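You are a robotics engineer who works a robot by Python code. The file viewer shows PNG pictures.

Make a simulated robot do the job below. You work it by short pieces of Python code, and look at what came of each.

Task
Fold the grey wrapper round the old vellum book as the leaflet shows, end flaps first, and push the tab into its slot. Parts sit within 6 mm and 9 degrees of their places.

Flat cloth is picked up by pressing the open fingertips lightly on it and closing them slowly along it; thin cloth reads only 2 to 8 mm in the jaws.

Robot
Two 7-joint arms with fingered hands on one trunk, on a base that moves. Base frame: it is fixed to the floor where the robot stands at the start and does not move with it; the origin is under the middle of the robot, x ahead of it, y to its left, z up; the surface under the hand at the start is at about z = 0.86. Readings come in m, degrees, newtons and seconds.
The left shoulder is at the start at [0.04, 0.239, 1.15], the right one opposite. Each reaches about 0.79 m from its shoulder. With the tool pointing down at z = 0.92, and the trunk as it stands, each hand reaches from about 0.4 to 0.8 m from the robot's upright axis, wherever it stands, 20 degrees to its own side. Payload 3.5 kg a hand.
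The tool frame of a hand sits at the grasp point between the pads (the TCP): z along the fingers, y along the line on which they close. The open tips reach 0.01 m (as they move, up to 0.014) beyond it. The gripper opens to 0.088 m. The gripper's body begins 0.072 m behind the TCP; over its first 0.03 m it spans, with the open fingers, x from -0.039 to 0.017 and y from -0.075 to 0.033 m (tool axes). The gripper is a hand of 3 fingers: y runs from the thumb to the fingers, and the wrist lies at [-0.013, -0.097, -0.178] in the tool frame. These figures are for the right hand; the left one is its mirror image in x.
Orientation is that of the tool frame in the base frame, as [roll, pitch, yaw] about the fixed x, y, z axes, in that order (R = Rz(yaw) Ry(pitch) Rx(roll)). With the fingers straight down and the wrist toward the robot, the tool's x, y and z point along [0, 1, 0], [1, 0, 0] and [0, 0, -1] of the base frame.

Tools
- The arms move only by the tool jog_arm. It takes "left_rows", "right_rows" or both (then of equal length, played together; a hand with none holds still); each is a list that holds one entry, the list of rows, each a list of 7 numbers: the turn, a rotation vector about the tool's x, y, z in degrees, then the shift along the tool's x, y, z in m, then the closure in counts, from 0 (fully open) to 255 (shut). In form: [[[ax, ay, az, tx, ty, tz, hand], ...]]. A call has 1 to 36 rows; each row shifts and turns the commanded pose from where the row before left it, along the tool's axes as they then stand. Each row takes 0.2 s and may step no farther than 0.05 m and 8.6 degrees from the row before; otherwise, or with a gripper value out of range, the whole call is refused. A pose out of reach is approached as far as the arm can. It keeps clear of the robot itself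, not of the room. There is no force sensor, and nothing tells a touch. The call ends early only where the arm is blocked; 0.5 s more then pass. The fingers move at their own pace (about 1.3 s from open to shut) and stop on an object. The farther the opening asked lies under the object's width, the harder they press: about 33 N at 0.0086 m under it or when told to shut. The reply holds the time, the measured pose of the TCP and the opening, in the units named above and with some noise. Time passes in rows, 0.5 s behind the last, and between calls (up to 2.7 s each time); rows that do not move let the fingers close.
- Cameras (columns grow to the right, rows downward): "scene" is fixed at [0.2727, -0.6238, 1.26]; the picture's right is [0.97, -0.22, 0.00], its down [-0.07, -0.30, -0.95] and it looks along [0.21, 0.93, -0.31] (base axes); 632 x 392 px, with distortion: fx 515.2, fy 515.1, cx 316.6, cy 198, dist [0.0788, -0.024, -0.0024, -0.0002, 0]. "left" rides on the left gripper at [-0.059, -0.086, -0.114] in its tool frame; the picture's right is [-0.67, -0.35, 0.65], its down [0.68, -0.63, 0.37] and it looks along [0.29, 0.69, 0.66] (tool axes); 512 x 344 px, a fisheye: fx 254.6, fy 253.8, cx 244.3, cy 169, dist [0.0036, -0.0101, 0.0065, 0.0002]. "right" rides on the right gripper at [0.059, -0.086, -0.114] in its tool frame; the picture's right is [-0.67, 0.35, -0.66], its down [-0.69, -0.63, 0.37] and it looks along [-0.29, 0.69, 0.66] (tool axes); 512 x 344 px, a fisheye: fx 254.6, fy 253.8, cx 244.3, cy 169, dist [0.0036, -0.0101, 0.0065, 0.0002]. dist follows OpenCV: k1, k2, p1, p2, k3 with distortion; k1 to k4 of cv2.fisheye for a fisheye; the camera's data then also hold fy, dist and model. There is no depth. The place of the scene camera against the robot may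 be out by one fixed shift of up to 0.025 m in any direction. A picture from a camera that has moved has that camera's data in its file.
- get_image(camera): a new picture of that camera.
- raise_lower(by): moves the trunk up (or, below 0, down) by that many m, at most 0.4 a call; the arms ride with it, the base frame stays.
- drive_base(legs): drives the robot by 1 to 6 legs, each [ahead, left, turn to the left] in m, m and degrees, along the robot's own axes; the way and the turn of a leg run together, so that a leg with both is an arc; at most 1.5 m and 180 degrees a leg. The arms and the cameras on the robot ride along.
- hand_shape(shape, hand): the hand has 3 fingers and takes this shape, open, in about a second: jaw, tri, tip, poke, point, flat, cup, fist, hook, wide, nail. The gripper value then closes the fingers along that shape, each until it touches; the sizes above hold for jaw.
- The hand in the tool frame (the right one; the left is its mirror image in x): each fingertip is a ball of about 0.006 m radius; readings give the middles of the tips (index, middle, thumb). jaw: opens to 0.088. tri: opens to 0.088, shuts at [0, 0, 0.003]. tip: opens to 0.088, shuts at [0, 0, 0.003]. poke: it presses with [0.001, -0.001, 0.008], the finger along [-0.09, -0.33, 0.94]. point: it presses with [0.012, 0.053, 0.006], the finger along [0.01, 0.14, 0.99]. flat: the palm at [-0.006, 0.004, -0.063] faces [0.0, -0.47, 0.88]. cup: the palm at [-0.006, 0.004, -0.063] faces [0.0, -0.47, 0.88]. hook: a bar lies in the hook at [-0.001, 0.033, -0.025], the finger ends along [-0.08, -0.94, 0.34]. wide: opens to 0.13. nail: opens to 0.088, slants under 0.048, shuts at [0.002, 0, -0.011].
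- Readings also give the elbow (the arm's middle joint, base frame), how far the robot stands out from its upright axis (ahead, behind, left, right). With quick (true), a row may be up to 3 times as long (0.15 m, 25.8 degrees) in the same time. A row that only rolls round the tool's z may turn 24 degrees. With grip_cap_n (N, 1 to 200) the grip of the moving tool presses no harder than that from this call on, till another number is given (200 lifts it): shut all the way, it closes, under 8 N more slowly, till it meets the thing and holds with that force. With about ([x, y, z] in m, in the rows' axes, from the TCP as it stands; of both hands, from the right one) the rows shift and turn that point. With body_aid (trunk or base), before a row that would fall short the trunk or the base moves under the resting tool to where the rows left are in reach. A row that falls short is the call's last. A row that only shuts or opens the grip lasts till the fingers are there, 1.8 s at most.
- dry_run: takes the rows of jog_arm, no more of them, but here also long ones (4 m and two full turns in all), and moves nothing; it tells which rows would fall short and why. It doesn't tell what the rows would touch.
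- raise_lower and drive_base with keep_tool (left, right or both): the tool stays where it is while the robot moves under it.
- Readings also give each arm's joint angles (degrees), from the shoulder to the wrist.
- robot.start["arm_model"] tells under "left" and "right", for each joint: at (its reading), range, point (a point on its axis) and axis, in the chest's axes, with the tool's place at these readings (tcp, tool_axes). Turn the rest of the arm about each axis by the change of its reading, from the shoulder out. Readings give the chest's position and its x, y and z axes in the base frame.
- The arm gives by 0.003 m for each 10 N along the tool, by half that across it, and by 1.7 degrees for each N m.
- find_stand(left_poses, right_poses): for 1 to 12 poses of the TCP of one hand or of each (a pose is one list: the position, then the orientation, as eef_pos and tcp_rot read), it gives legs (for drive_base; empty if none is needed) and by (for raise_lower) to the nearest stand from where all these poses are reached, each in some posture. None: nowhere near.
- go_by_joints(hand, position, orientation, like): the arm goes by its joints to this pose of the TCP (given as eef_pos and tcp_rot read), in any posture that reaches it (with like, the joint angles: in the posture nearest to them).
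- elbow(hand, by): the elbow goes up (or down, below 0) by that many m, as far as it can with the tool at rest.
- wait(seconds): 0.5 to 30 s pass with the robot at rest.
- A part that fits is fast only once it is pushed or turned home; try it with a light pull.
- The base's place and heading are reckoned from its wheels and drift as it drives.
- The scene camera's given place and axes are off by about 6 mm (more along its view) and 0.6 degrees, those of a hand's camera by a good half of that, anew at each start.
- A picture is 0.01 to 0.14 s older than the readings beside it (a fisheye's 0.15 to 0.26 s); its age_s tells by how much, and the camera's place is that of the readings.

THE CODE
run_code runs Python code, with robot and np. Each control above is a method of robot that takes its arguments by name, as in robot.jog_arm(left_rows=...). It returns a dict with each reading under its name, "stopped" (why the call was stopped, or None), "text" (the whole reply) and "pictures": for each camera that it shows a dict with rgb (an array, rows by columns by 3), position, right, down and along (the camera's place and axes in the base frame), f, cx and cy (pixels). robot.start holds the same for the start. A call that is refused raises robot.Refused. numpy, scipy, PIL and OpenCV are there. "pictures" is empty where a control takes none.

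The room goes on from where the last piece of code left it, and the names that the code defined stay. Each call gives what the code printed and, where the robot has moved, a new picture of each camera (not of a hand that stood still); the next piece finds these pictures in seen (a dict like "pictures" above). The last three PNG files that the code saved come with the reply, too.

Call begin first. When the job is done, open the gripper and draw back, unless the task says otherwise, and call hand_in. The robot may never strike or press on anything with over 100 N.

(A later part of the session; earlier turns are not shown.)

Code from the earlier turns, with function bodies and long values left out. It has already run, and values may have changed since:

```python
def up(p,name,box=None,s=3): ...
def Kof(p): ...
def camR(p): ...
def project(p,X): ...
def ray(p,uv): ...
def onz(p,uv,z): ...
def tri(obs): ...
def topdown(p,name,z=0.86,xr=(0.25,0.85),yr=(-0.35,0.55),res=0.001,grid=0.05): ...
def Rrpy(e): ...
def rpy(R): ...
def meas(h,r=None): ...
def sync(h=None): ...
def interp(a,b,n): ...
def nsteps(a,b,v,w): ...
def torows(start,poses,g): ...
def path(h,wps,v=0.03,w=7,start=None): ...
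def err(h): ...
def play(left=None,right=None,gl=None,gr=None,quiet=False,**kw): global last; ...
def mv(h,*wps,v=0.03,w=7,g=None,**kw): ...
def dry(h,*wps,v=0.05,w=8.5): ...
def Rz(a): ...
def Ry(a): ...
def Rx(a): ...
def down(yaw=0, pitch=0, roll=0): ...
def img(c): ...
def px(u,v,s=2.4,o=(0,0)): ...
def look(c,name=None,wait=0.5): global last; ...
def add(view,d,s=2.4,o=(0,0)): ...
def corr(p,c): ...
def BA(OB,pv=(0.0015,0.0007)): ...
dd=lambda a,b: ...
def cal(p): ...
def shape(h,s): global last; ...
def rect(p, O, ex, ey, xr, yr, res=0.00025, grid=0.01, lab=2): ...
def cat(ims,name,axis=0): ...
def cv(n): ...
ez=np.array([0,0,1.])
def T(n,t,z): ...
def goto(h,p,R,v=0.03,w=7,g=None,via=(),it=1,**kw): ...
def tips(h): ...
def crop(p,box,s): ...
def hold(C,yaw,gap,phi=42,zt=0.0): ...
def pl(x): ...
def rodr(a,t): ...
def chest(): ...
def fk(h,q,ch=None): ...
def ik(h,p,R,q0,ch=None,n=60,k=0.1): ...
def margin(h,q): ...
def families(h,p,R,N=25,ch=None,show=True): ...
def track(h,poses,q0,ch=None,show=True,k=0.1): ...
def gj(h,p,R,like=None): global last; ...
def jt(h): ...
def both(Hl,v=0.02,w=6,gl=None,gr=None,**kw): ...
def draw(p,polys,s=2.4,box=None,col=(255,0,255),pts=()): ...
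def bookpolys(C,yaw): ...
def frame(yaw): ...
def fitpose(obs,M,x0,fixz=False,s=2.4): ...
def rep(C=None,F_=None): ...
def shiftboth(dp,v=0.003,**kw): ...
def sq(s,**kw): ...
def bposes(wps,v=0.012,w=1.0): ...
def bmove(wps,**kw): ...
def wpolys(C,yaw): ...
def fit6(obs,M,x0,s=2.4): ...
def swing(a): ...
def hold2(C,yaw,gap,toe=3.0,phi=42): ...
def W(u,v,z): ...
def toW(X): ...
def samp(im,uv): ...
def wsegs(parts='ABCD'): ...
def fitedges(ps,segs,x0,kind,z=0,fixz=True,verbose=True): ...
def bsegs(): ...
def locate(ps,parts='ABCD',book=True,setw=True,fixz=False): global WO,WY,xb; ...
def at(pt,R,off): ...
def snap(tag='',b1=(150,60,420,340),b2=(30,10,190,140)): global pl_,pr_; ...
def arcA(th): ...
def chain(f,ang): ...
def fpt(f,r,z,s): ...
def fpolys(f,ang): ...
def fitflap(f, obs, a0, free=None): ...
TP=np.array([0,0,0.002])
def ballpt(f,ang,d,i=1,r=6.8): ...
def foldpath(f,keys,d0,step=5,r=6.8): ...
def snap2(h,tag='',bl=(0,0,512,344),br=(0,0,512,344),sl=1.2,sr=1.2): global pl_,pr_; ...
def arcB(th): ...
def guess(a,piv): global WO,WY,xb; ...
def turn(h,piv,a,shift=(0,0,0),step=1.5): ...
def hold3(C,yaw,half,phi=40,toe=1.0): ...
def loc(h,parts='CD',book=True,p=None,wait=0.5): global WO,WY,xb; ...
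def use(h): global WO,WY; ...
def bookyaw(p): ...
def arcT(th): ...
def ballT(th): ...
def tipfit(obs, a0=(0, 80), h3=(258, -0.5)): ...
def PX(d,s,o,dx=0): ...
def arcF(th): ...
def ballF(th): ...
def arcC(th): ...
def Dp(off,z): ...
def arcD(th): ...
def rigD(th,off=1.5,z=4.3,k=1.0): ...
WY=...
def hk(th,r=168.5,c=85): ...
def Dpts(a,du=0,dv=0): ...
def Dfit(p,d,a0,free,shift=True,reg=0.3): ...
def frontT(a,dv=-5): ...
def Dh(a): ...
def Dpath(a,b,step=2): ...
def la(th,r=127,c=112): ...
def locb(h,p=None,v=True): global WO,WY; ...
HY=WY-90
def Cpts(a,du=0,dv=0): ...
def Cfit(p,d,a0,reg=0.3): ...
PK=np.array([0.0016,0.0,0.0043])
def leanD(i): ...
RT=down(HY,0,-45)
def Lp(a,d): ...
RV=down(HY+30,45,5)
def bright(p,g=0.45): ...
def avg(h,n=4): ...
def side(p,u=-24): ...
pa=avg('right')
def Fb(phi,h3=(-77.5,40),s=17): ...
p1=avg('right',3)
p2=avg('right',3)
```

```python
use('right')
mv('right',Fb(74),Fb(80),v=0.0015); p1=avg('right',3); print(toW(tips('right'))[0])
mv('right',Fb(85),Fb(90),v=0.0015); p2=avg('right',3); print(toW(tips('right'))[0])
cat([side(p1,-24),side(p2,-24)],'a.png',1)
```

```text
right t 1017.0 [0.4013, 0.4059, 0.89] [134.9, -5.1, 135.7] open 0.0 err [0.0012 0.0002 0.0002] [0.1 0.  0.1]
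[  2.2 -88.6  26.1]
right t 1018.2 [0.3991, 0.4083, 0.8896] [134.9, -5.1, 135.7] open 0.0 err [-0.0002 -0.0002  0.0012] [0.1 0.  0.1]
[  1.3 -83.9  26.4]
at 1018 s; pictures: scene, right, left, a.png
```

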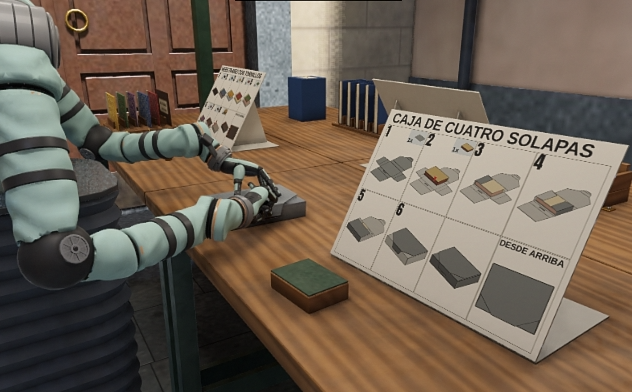

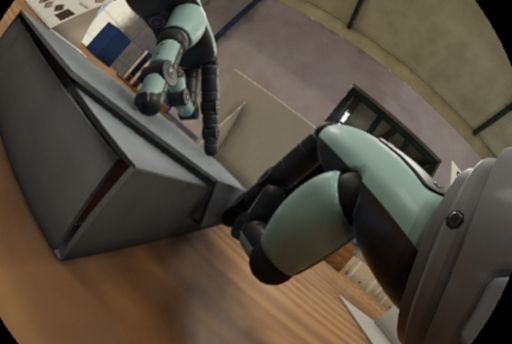

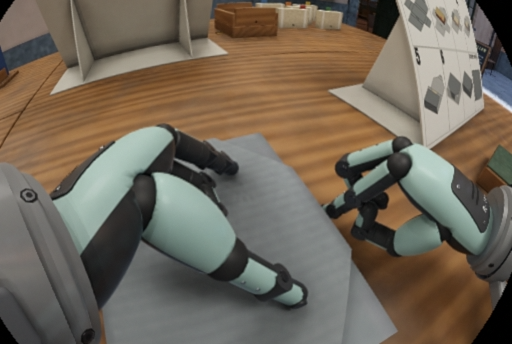

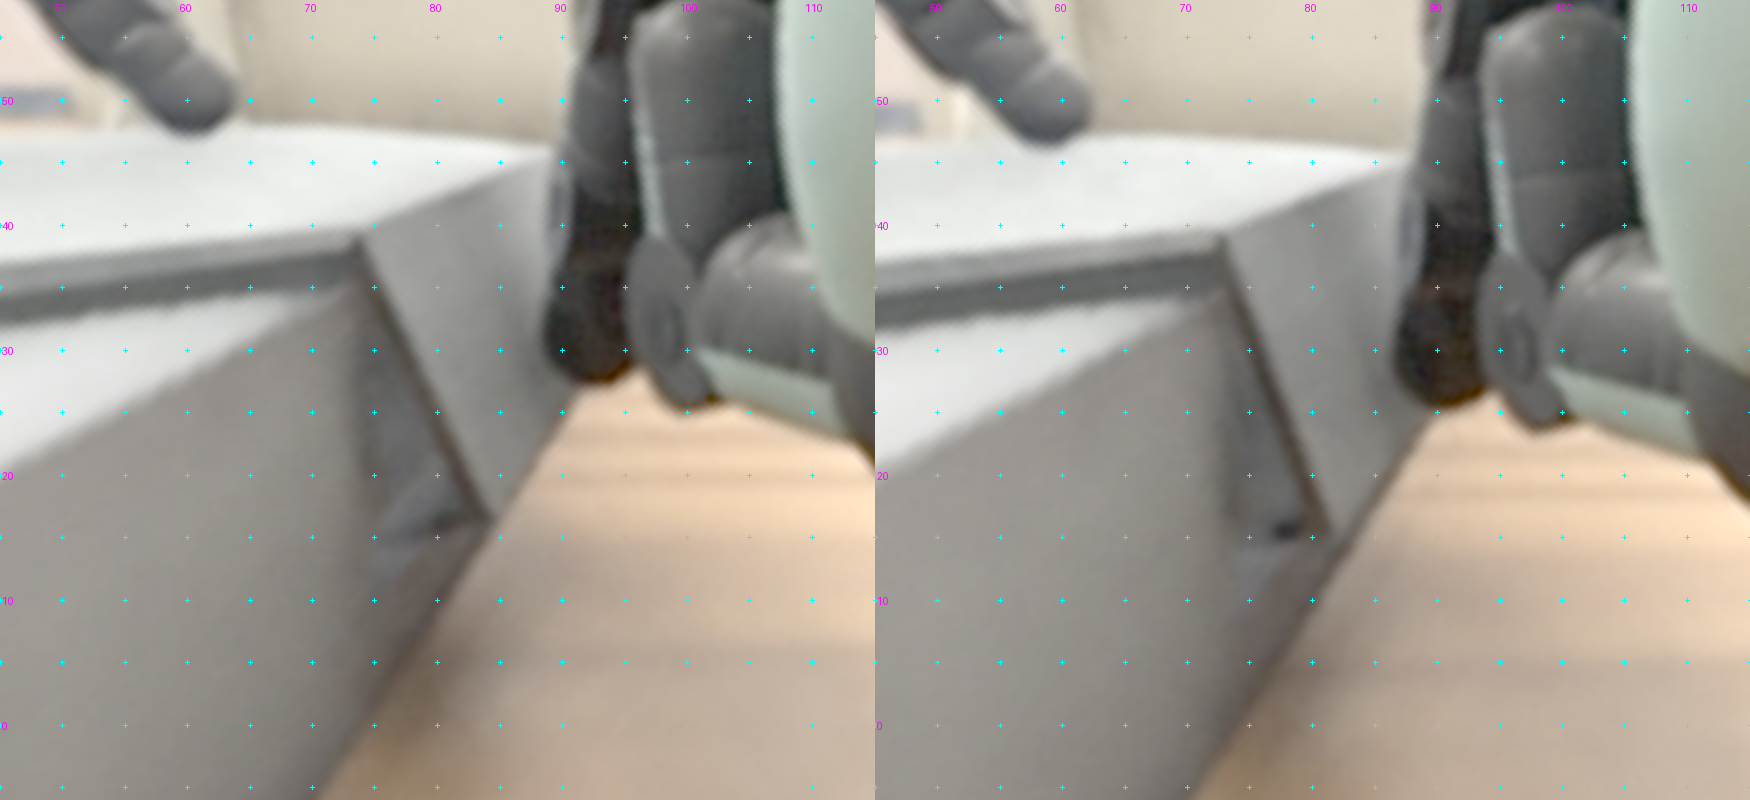

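```python
use('right')
mv('left',at(W(0.5,-31,44.5),RT,TP),v=0.002)
mv('right',at(W(2,-81.5,20.5),RV,PK),v=0.0015); p1=avg('right',3); print(toW(tips('right'))[0],toW(tips('left')).tolist())
mv('right',at(W(2,-79,19.5),RV,PK),v=0.0015); p2=avg('right',3); print(toW(tips('right'))[0],toW(tips('left')).tolist())
cat([side(p1,-24),side(p2,-24)],'a.png',1)
```

```text
left t 1019.0 [0.3826, 0.4659, 0.9086] [-179.9, 44.9, 105.9] open 0.083 err [-0.0014  0.0017  0.0002] [0.1 0.1 0.2]
right t 1020.1 [0.3986, 0.4099, 0.8875] [134.9, -5.0, 135.6] open 0.0 err [ 0.     -0.0013  0.0016] [ 0.1 -0.1 -0. ]
[  0.4 -82.1  23.3] [[49.1, -28.3, 45.0], [-3.0, 5.3, 69.2], [-49.9, -27.5, 44.4]]
right t 1021.0 [0.3991, 0.4129, 0.8847] [134.9, -5.0, 135.6] open 0.0 err [ 0.0012 -0.0007 -0.0002] [ 0.1 -0.1 -0. ]
[  1.7 -79.3  20.5] [[48.5, -29.5, 44.6], [-2.9, 5.4, 69.1], [-50.8, -28.3, 44.7]]
at 1021 s; pictures: scene, right, left, a.png
```

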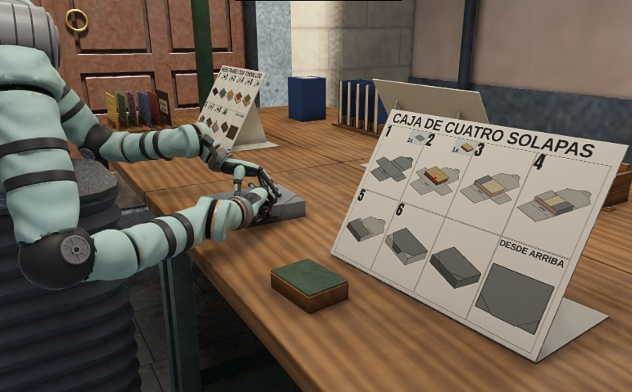

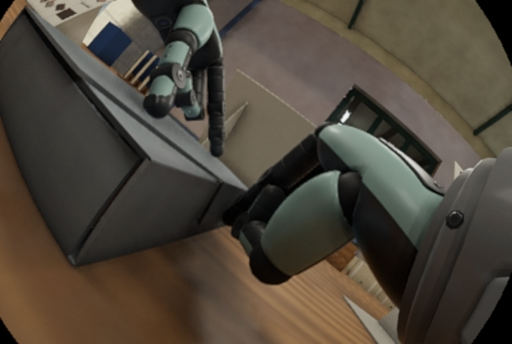

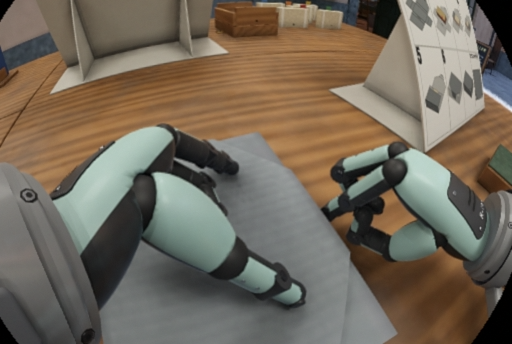

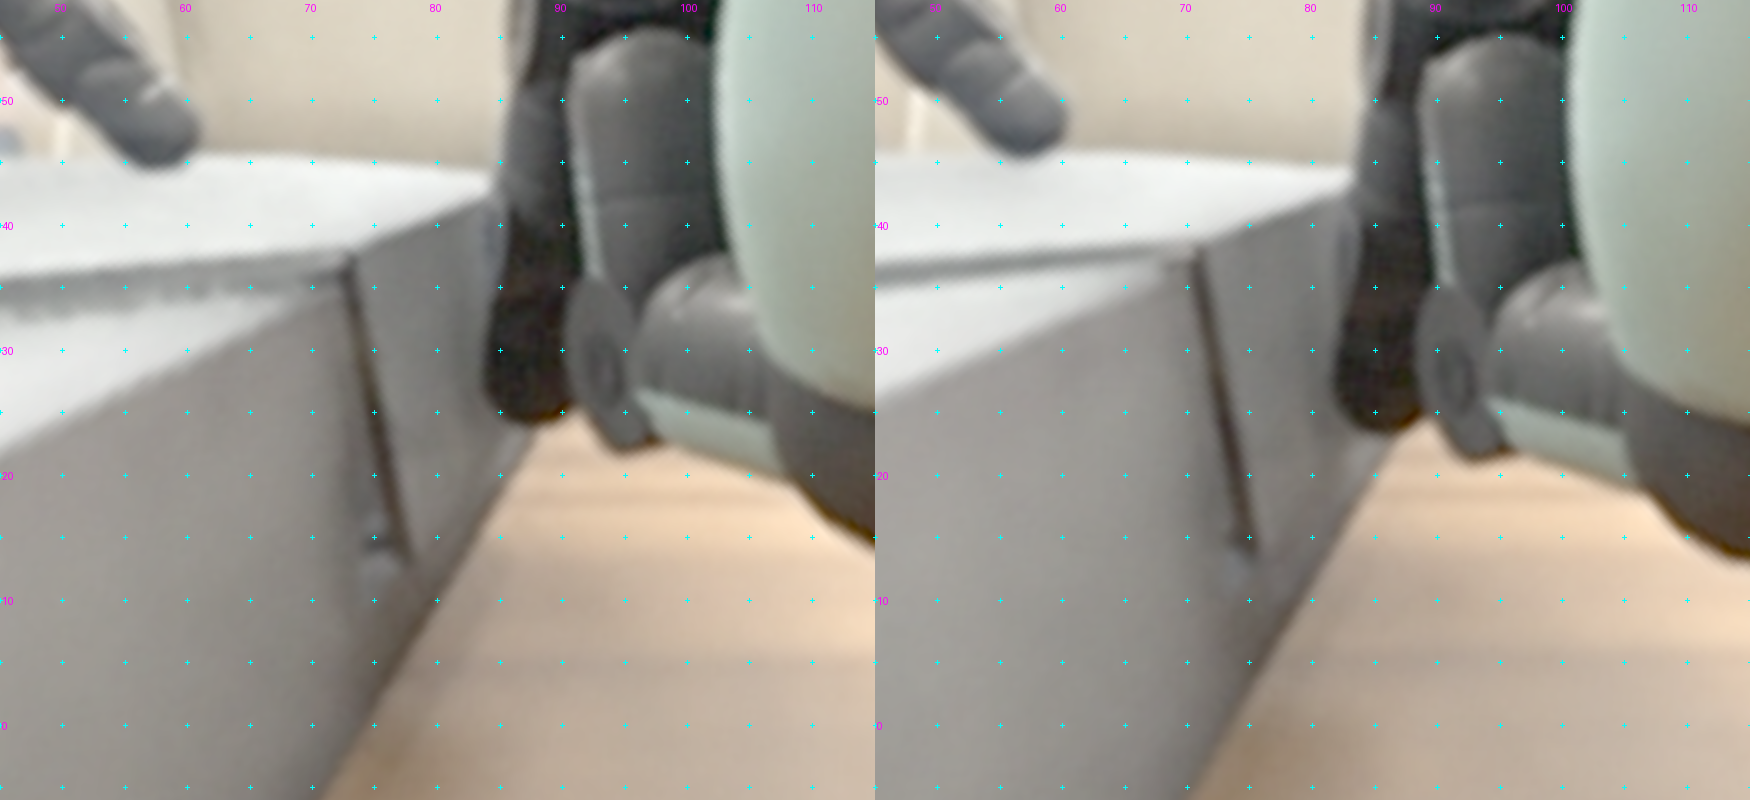

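```python
use('right')
mv('left',at(W(0.5,-30,43.3),RT,TP),v=0.002)
mv('right',at(W(2,-78,18),RV,PK),v=0.0015); last=robot.wait(seconds=1); p1=avg('right',3); print(toW(tips('right'))[0],(err('right')[0]@frame(WY)*1000).round(1),toW(tips('left')).tolist())
mv('right',at(W(2,-84,19),RV,PK),at(W(1,-100,26),RV,PK),v=0.003); last=robot.wait(seconds=1); p2=avg('right',3); print(toW(tips('right'))[0],toW(tips('left')).tolist())
cat([side(p1,-24),side(p2,-24)],'a.png',1)
```

```text
left t 1021.9 [0.3827, 0.4663, 0.9082] [-179.9, 44.9, 105.9] open 0.0877 err [-0.001   0.0011  0.001 ] [0.1 0.1 0.2]
right t 1022.6 [0.3979, 0.4128, 0.8847] [134.9, -5.1, 135.7] open 0.0 err [ 0.0003 -0.0017  0.0013] [0.1 0.  0.1]
[  0.1 -79.3  19.9] [-0.5 -0.7  0.8] [[50.6, -28.4, 44.1], [-3.2, 5.1, 68.9], [-50.3, -28.9, 46.3]]
right t 1026.2 [0.4035, 0.3918, 0.8909] [134.9, -5.1, 135.7] open 0.0 err [ 0.0009 -0.0013 -0.0005] [0.1 0.  0.1]
[  -0.3 -102.    27.2] [[48.1, -28.3, 44.2], [-3.2, 5.3, 69.2], [-46.9, -29.4, 46.8]]
at 1027 s; pictures: scene, right, left, a.png
```

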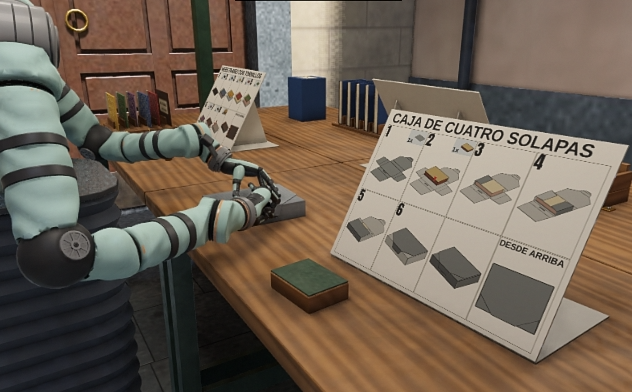

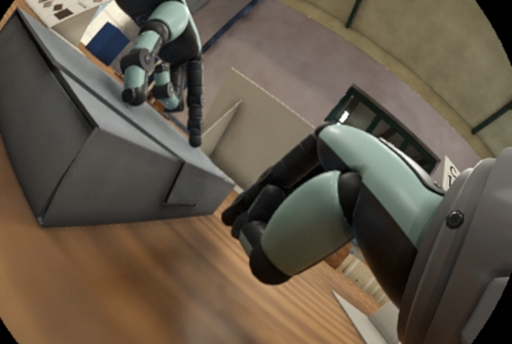

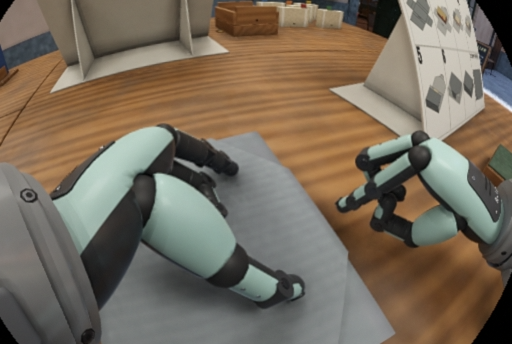

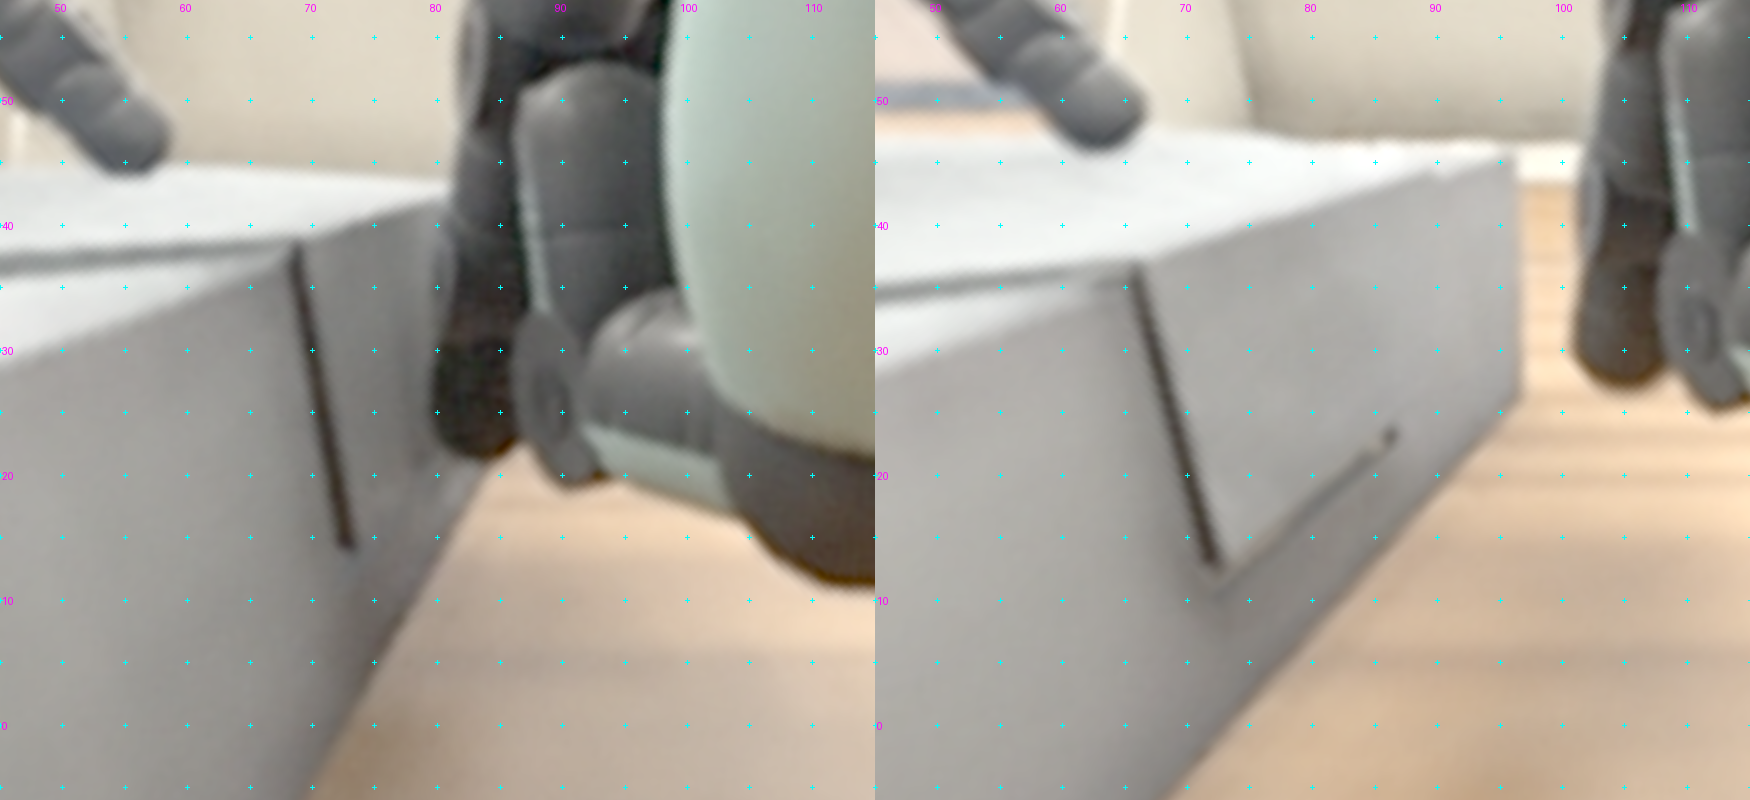

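```python
use('right')
mv('left',at(W(0.5,-30,48),RT,TP),at(W(0.5,-28,56),RT,TP),v=0.002); last=robot.wait(seconds=1); p1=avg('right',3)
mv('left',at(W(0.5,0,110),RT,TP),v=0.015); last=robot.wait(seconds=4); p2=avg('right',3)
cat([side(p1,-24),side(p2,-24)],'a.png',1)
```

```text
left t 1031.5 [0.381, 0.4676, 0.9207] [-180.0, 44.9, 105.9] open 0.0759 err [-0.0022  0.0005  0.0008] [0.1 0.  0.3]
left t 1034.1 [0.3757, 0.4939, 0.9743] [-180.0, 44.9, 105.9] open 0.0759 err [ 0.0001 -0.0002  0.0004] [0.1 0.  0.3]
at 1038 s; pictures: scene, left, a.png
```

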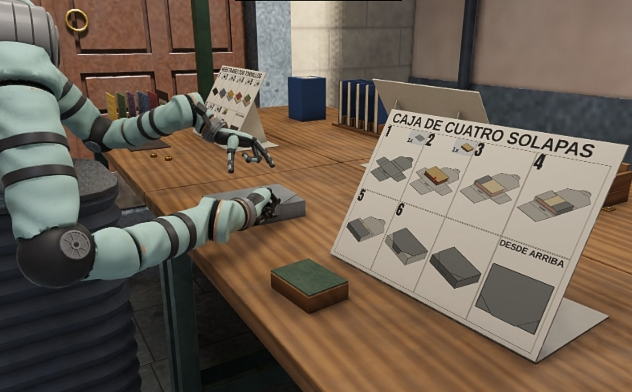

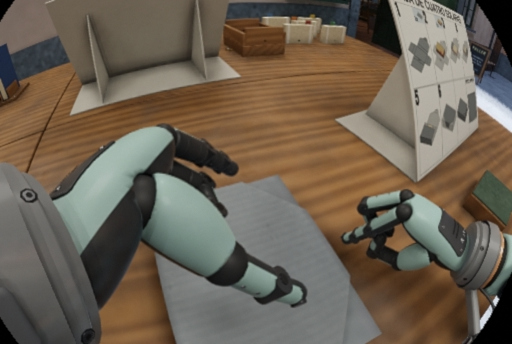

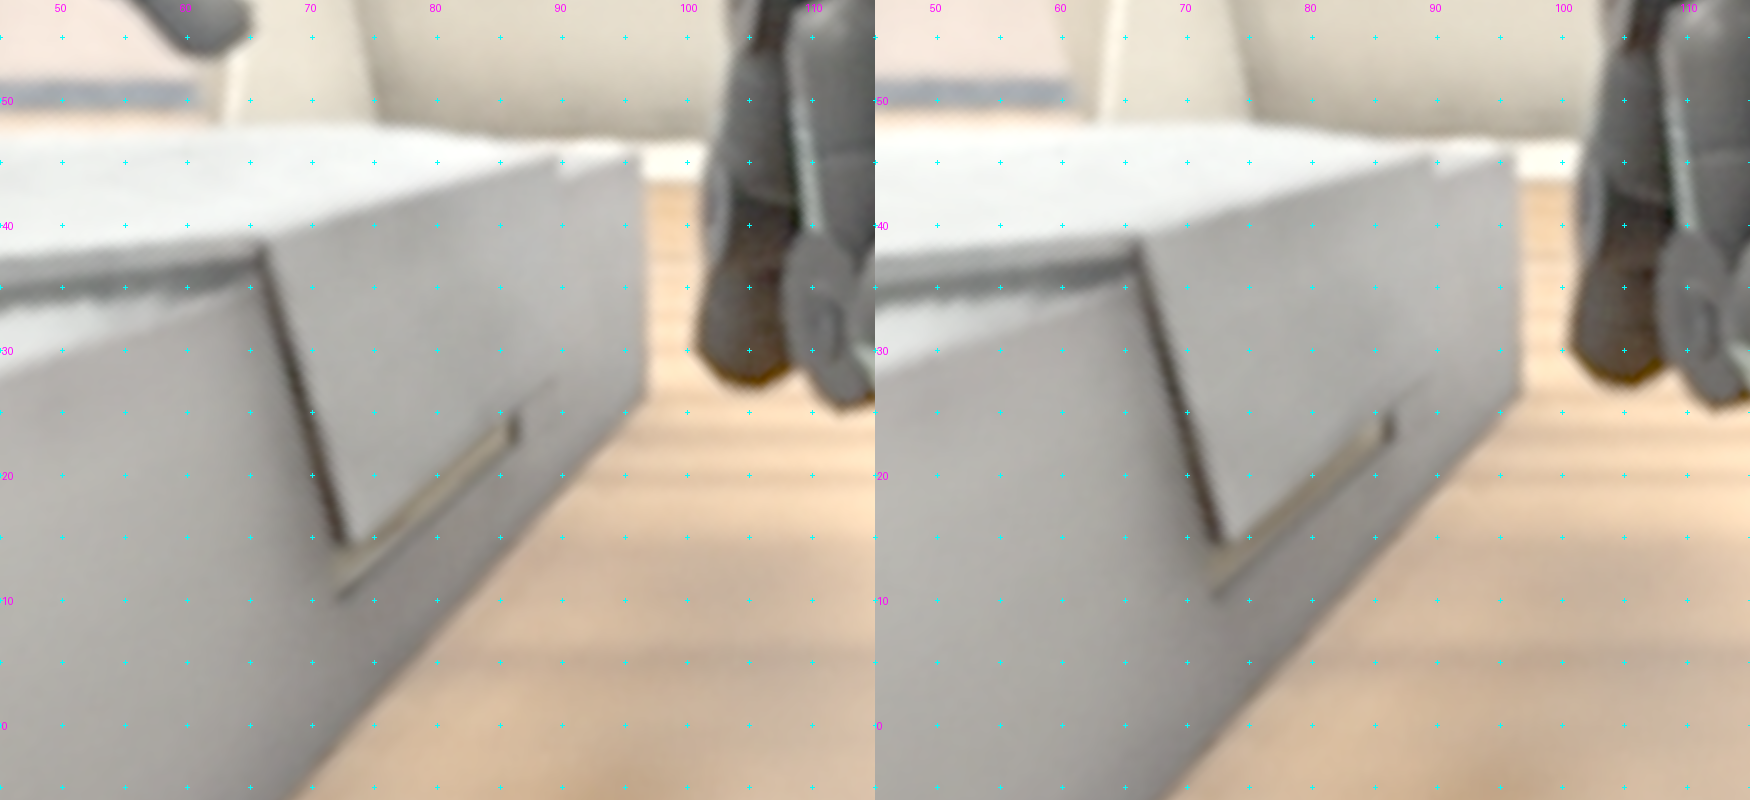

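```python
use('right')
mv('right',at(W(-20,-135,60),RV,PK),v=0.02); mv('right',at(W(-90,-135,65),down(HY,0,55),PK),v=0.02,w=6)
mv('left',at(W(-70,150,75),down(HY,0,-55),TP),v=0.025,w=6)
last=robot.wait(seconds=1); pr_=avg('right',3); pl_=avg('left',3)
M=lambda: fpolys('D',(90,90,90,90))+fpolys('C',(90,90))+fpolys('A',(90,90))+fpolys('B',(90,90))
box=(30,90,270,290); cat([draw(pr_,M(),s=3.8,box=box),crop(bright(pr_,0.7),box,3.8)],'a.png',1)
box=(270,80,500,290); cat([draw(pl_,M(),s=3.8,box=box),crop(bright(pl_,0.7),box,3.8)],'b.png',1)
```

```text
right t 1041.4 [0.3917, 0.3527, 0.9235] [134.9, -5.1, 135.7] open 0.0 err [-0.0001 -0.001  -0.0019] [0.1 0.  0.1]
right t 1044.1 [0.3263, 0.3343, 0.9277] [-179.9, -55.0, 105.5] open 0.0 err [-0.      0.0002 -0.001 ] [-0.   0.1 -0. ]
left t 1046.5 [0.2664, 0.6211, 0.9381] [-180.0, 54.6, 106.0] open 0.0759 err [-0.001   0.0013 -0.0005] [0.4 0.1 0.4]
at 1048 s; pictures: scene, right, left, a.png, b.png
```

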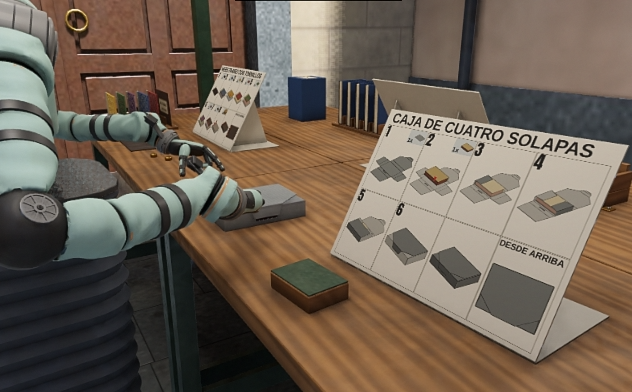

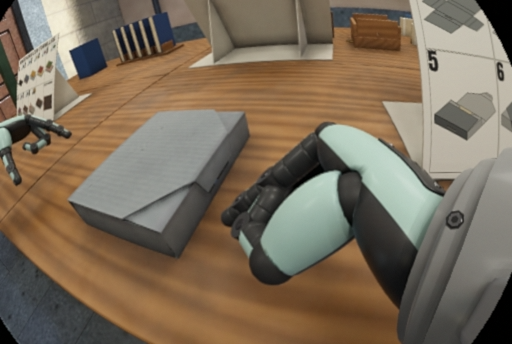

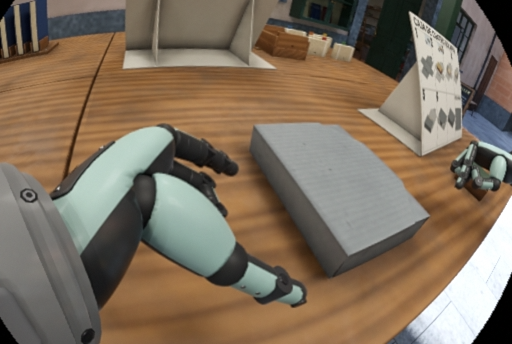

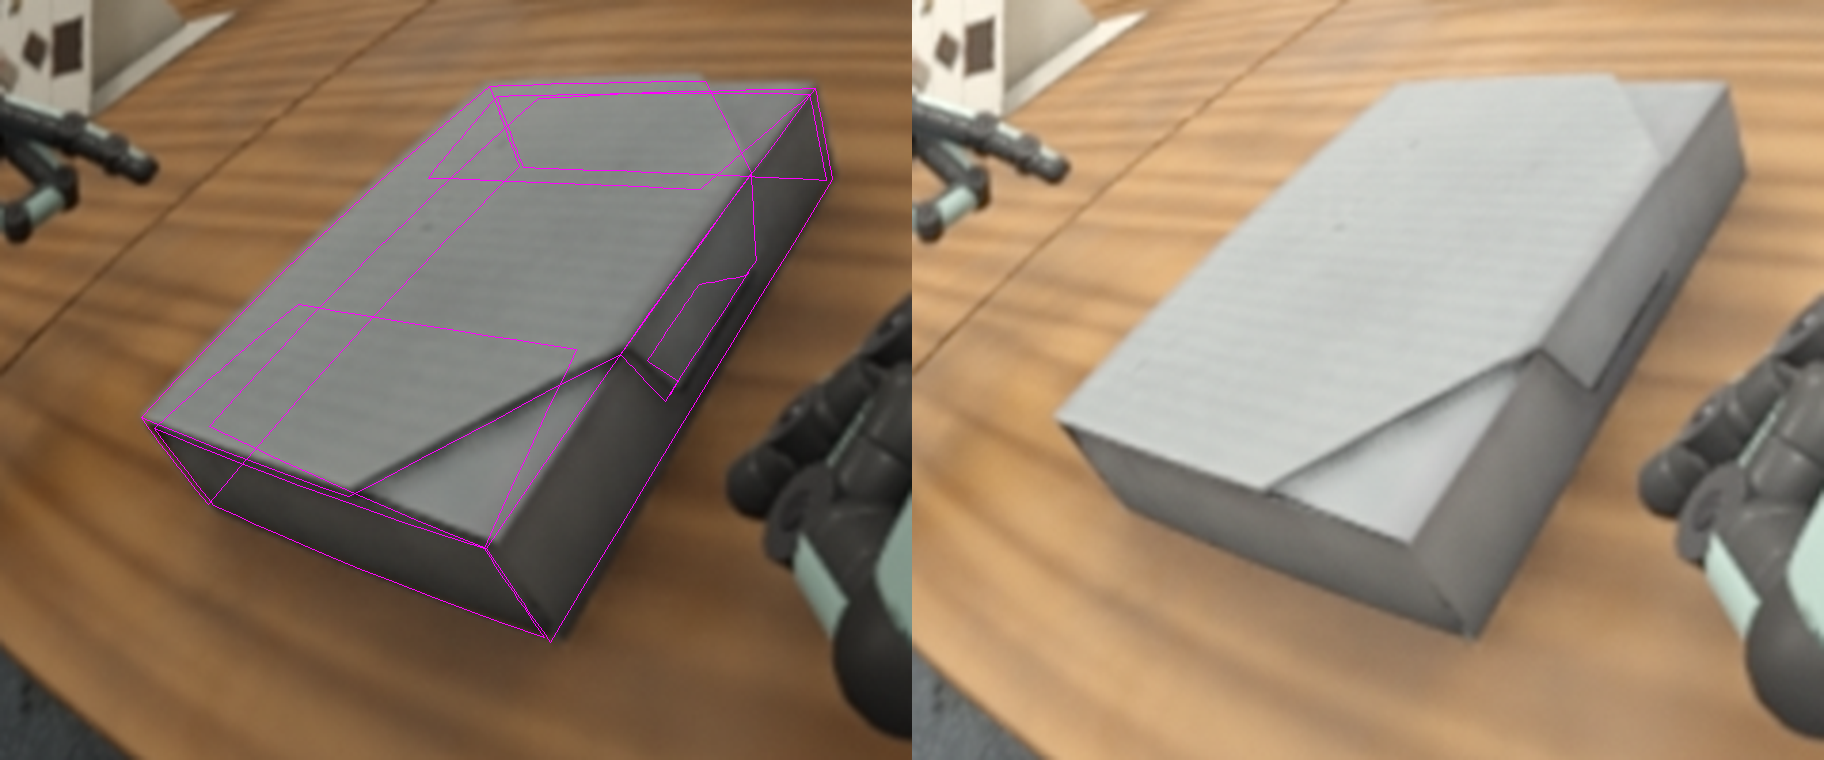

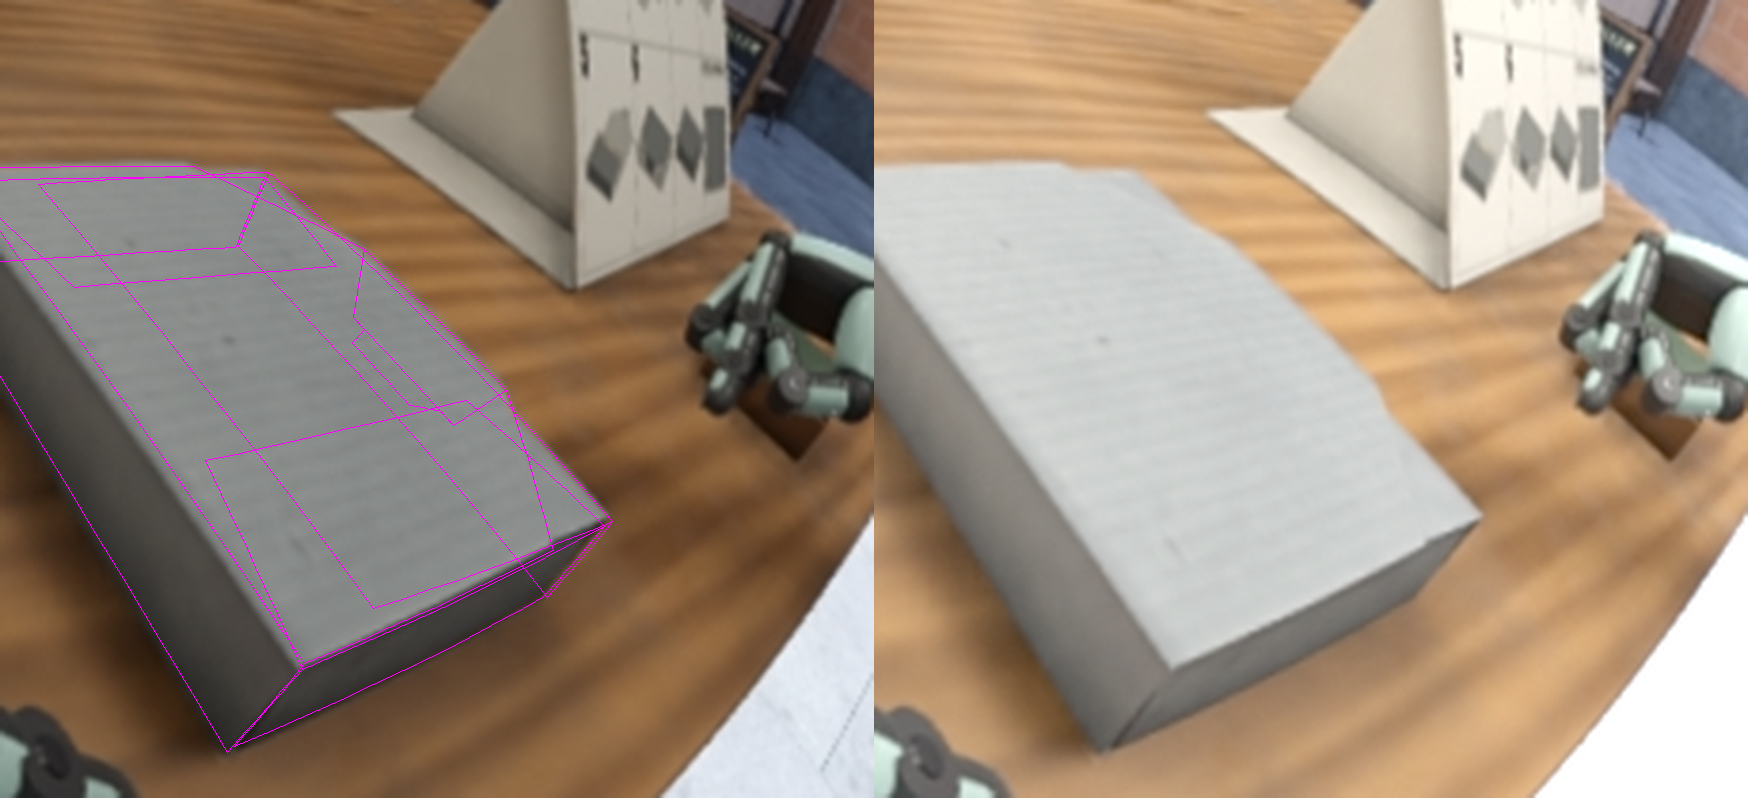

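```python
use('right'); p0=pr_
mv('left',at(W(-30,150,130),down(HY,0,-45),TP),(W(150,90,150),down(HY,-25,-20)),v=0.025,w=6)
last=robot.wait(seconds=30); pr_=avg('right',3); pl_=avg('left',3)
box=(150,120,260,230); cat([crop(bright(p0,0.6),box,7),crop(bright(pr_,0.6),box,7)],'a.png',1)
print('cam',toW(pl_['position']))
cat([draw(pl_,M(),s=1.9),crop(pl_,(0,0,512,344),1.9)],'b.png',1)
```

```text
left t 1052.7 [0.4947, 0.621, 1.0131] [-154.9, 19.8, 105.8] open 0.0759 err [-0.0011  0.0014  0.0006] [0.2 0.1 0.2]
cam [124.6  83.7 300.4]
at 1083 s; pictures: scene, left, a.png, b.png
```

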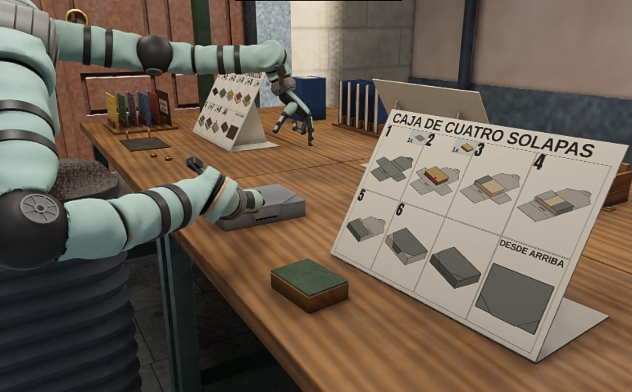

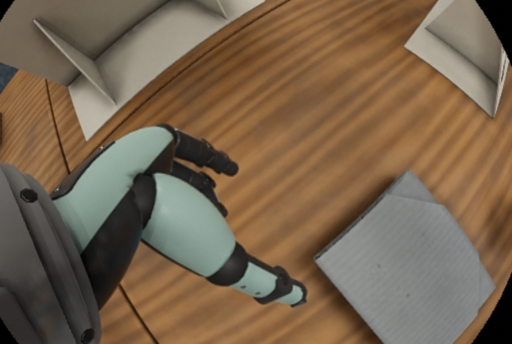

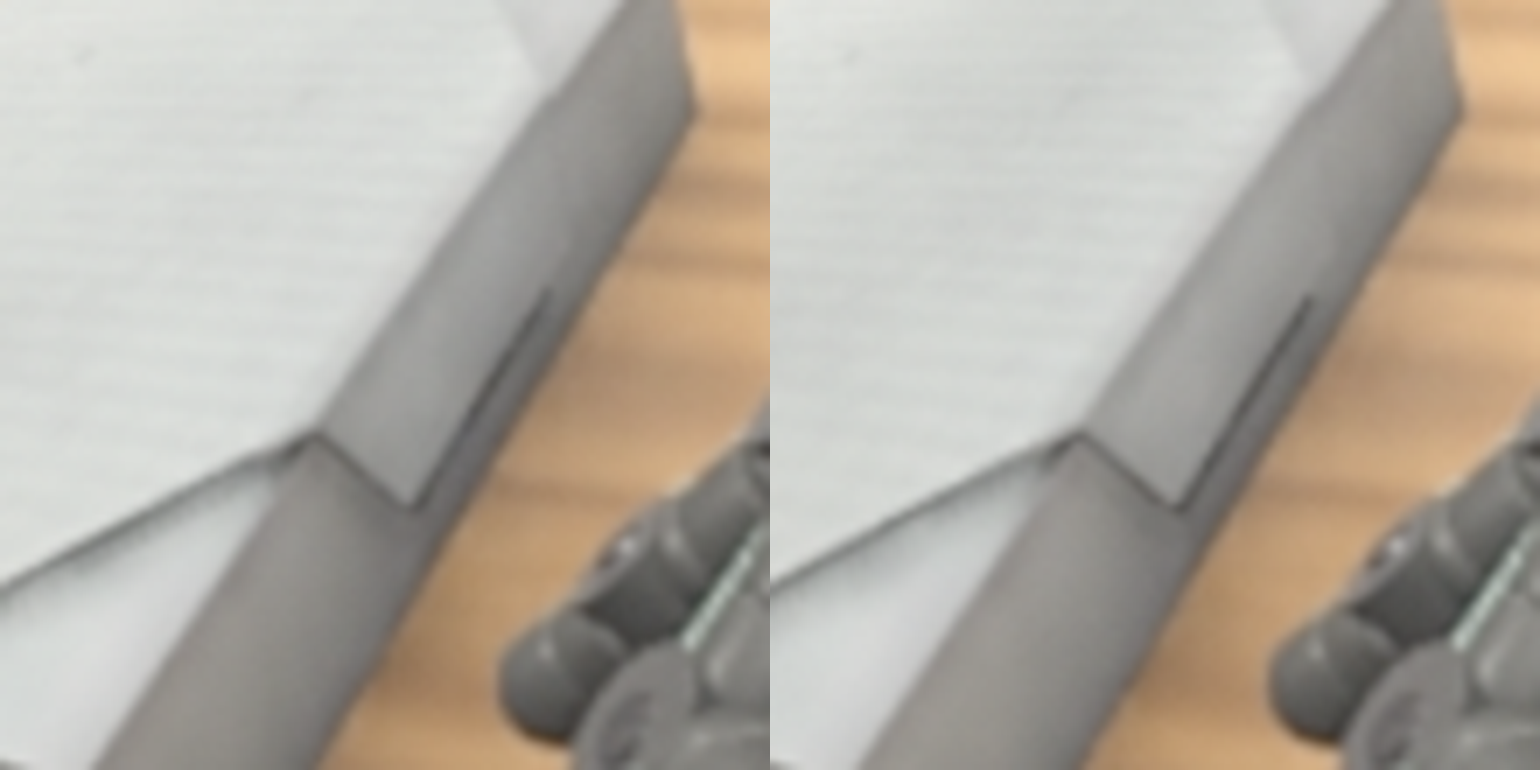

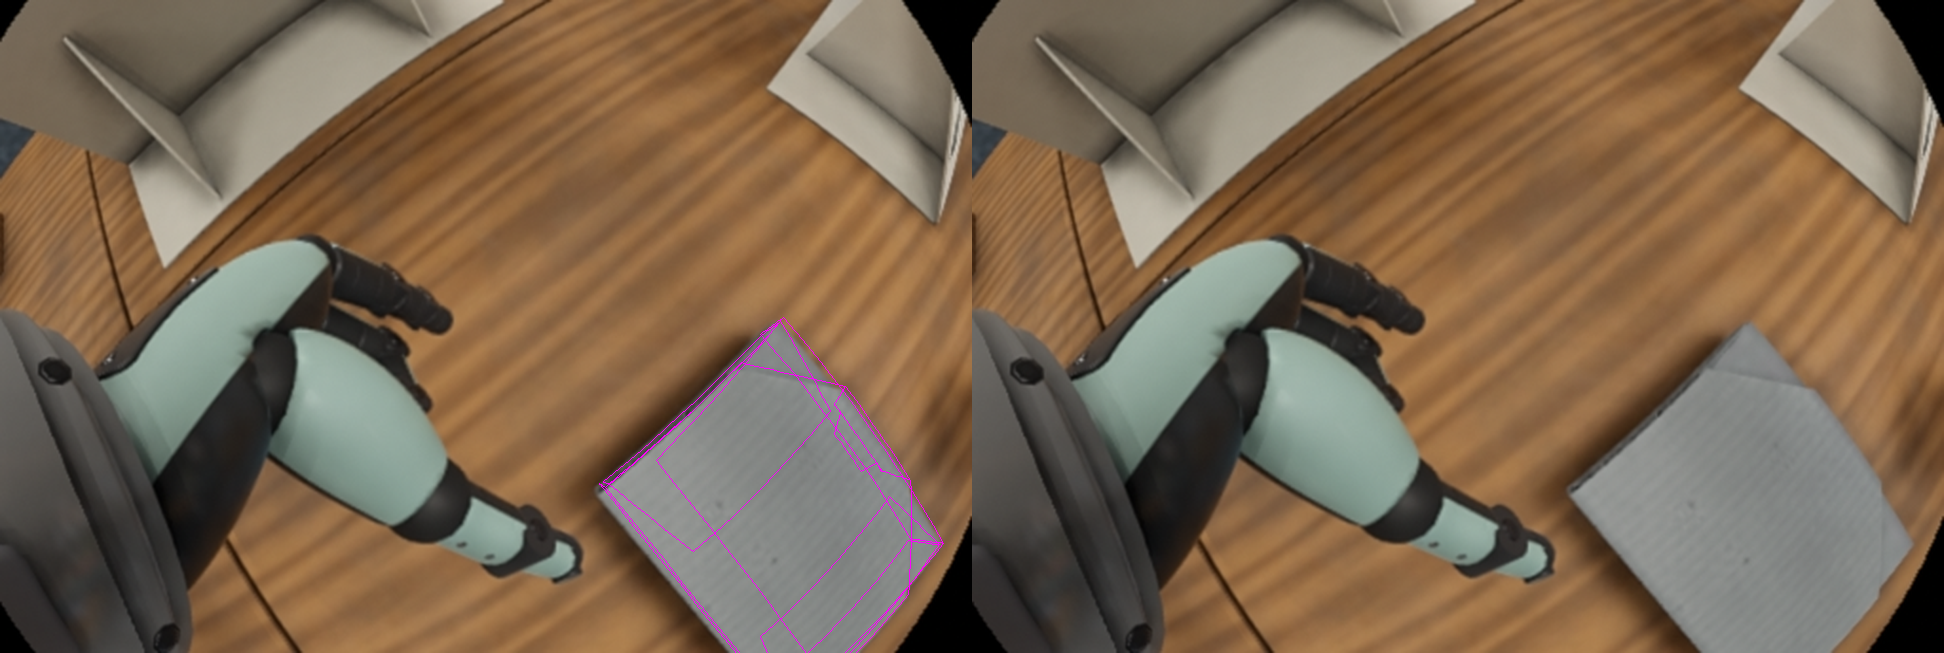

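```python
use('right'); F_=frame(WY)
I1=rect(bright(pl_,0.6),W(0,0,36),F_[:,0],F_[:,1],(0.07,0.13),(-0.085,0.09),res=0.00016,grid=0.005)
goto('left',W(190,90,110),down(HY,-35,-20),v=0.02,w=5); last=robot.wait(seconds=0.5); p2=avg('left',3); print('cam',toW(p2['position']))
I2=rect(bright(p2,0.6),W(0,0,36),F_[:,0],F_[:,1],(0.07,0.13),(-0.085,0.09),res=0.00016,grid=0.005)
cat([I1,I2],'a.png',1)
```

```text
left t 1086.6 [0.4989, 0.6218, 1.0071] [-154.1, 19.8, 105.6] open 0.0759 err [-0.0355 -0.0086  0.0346] [ 2.5 -8.2  3.1]
cam [129.7  84.4 294.8]
at 1087 s; pictures: scene, left, a.png
```

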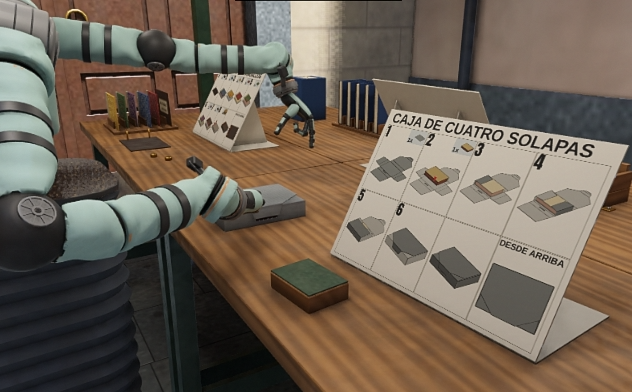

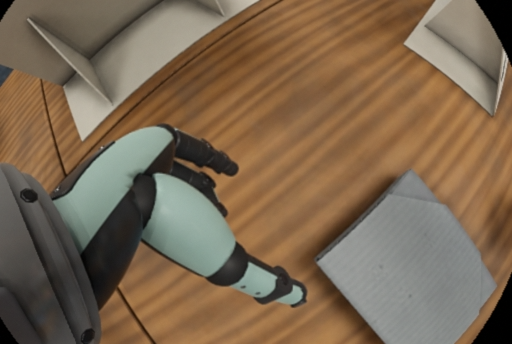

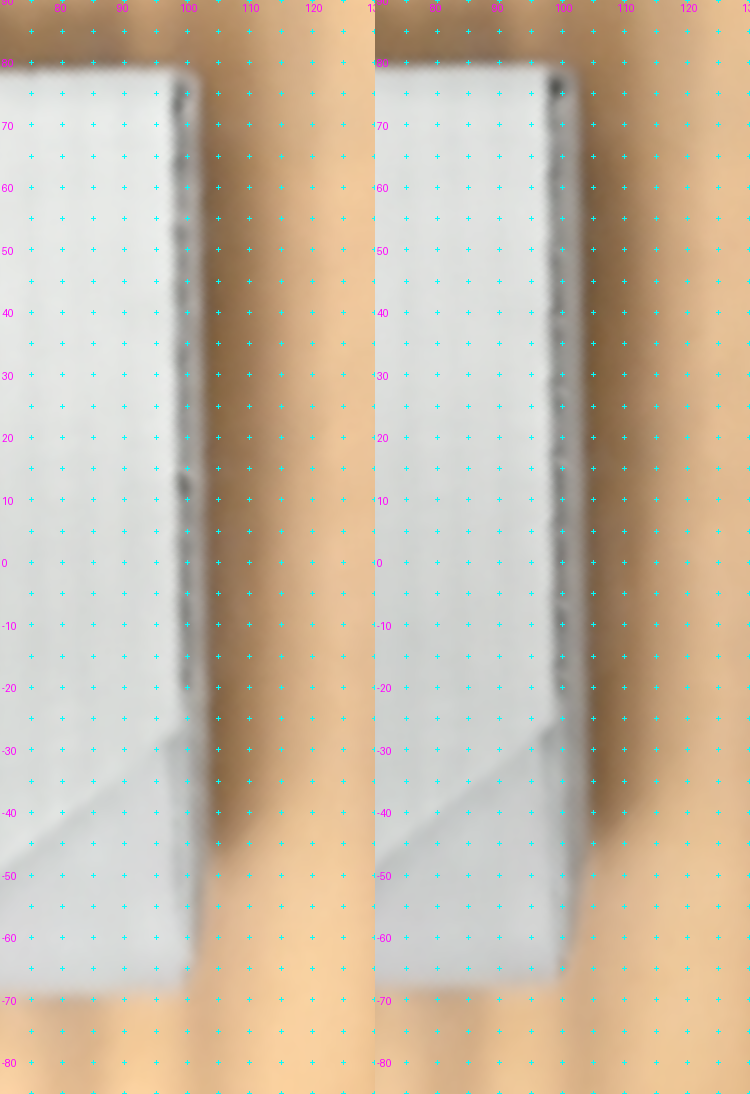

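```python
use('right'); sync()
mv('left',(W(60,130,140),down(HY,-12,0)),v=0.025,w=6)
mv('right',(W(-60,-190,150),down(HY,0,35)),v=0.025,w=6)
shape('left','point'); last=robot.wait(seconds=0.5); print(last['left_fingertips'])
PT=np.array(last['left_fingertips'][0])
piv=W(-58,0,0); 
def rp(a,gap=0,z=14):
    X=piv+Rz(-a)@(W(78,80.5+gap,z)-piv); return at(X,down(HY-0.5*a,-12,0),PT)
print(dry('left',rp(0,12,70),rp(0,12),*[rp(a) for a in range(0,71,10)],rp(70,15),rp(70,15,80)))
ims=[];im2=[]; snap2('left',sl=1.8,sr=1.8); cat([ims[0],im2[0]],'a.png',1)
```

```text
left t 1091.6 [0.3957, 0.6358, 1.0022] [-168.0, 0.1, 105.8] open 0.0759 err [-0.0027  0.0019 -0.0003] [-0.1 -0.   0.2]
right t 1093.2 [0.3687, 0.2931, 1.0153] [179.8, -34.7, 105.1] open 0.0 err [-0.0001 -0.0004  0.0028] [-0.2 -0.2 -0.6]
left point 0.0 [[-0.0108, 0.0512, 0.0009], [0.0075, -0.0061, -0.0425], [-0.0163, 0.0275, -0.0229]]
[[-0.0107, 0.0485, 0.0021], [0.0078, -0.0062, -0.0482], [-0.0159, 0.0256, -0.0225]]
every row is in reach
left fingertips at the last pose, as now bent (base frame): [[0.476, 0.422, 0.945], [0.442, 0.455, 1.005], [0.459, 0.425, 0.973]]
 [[105.3, 120.7, 128.5], [88.1, 115.5, 157.4]] [-1.7  1.3  0.7]
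at 1095 s; pictures: scene, right, left, a.png
```

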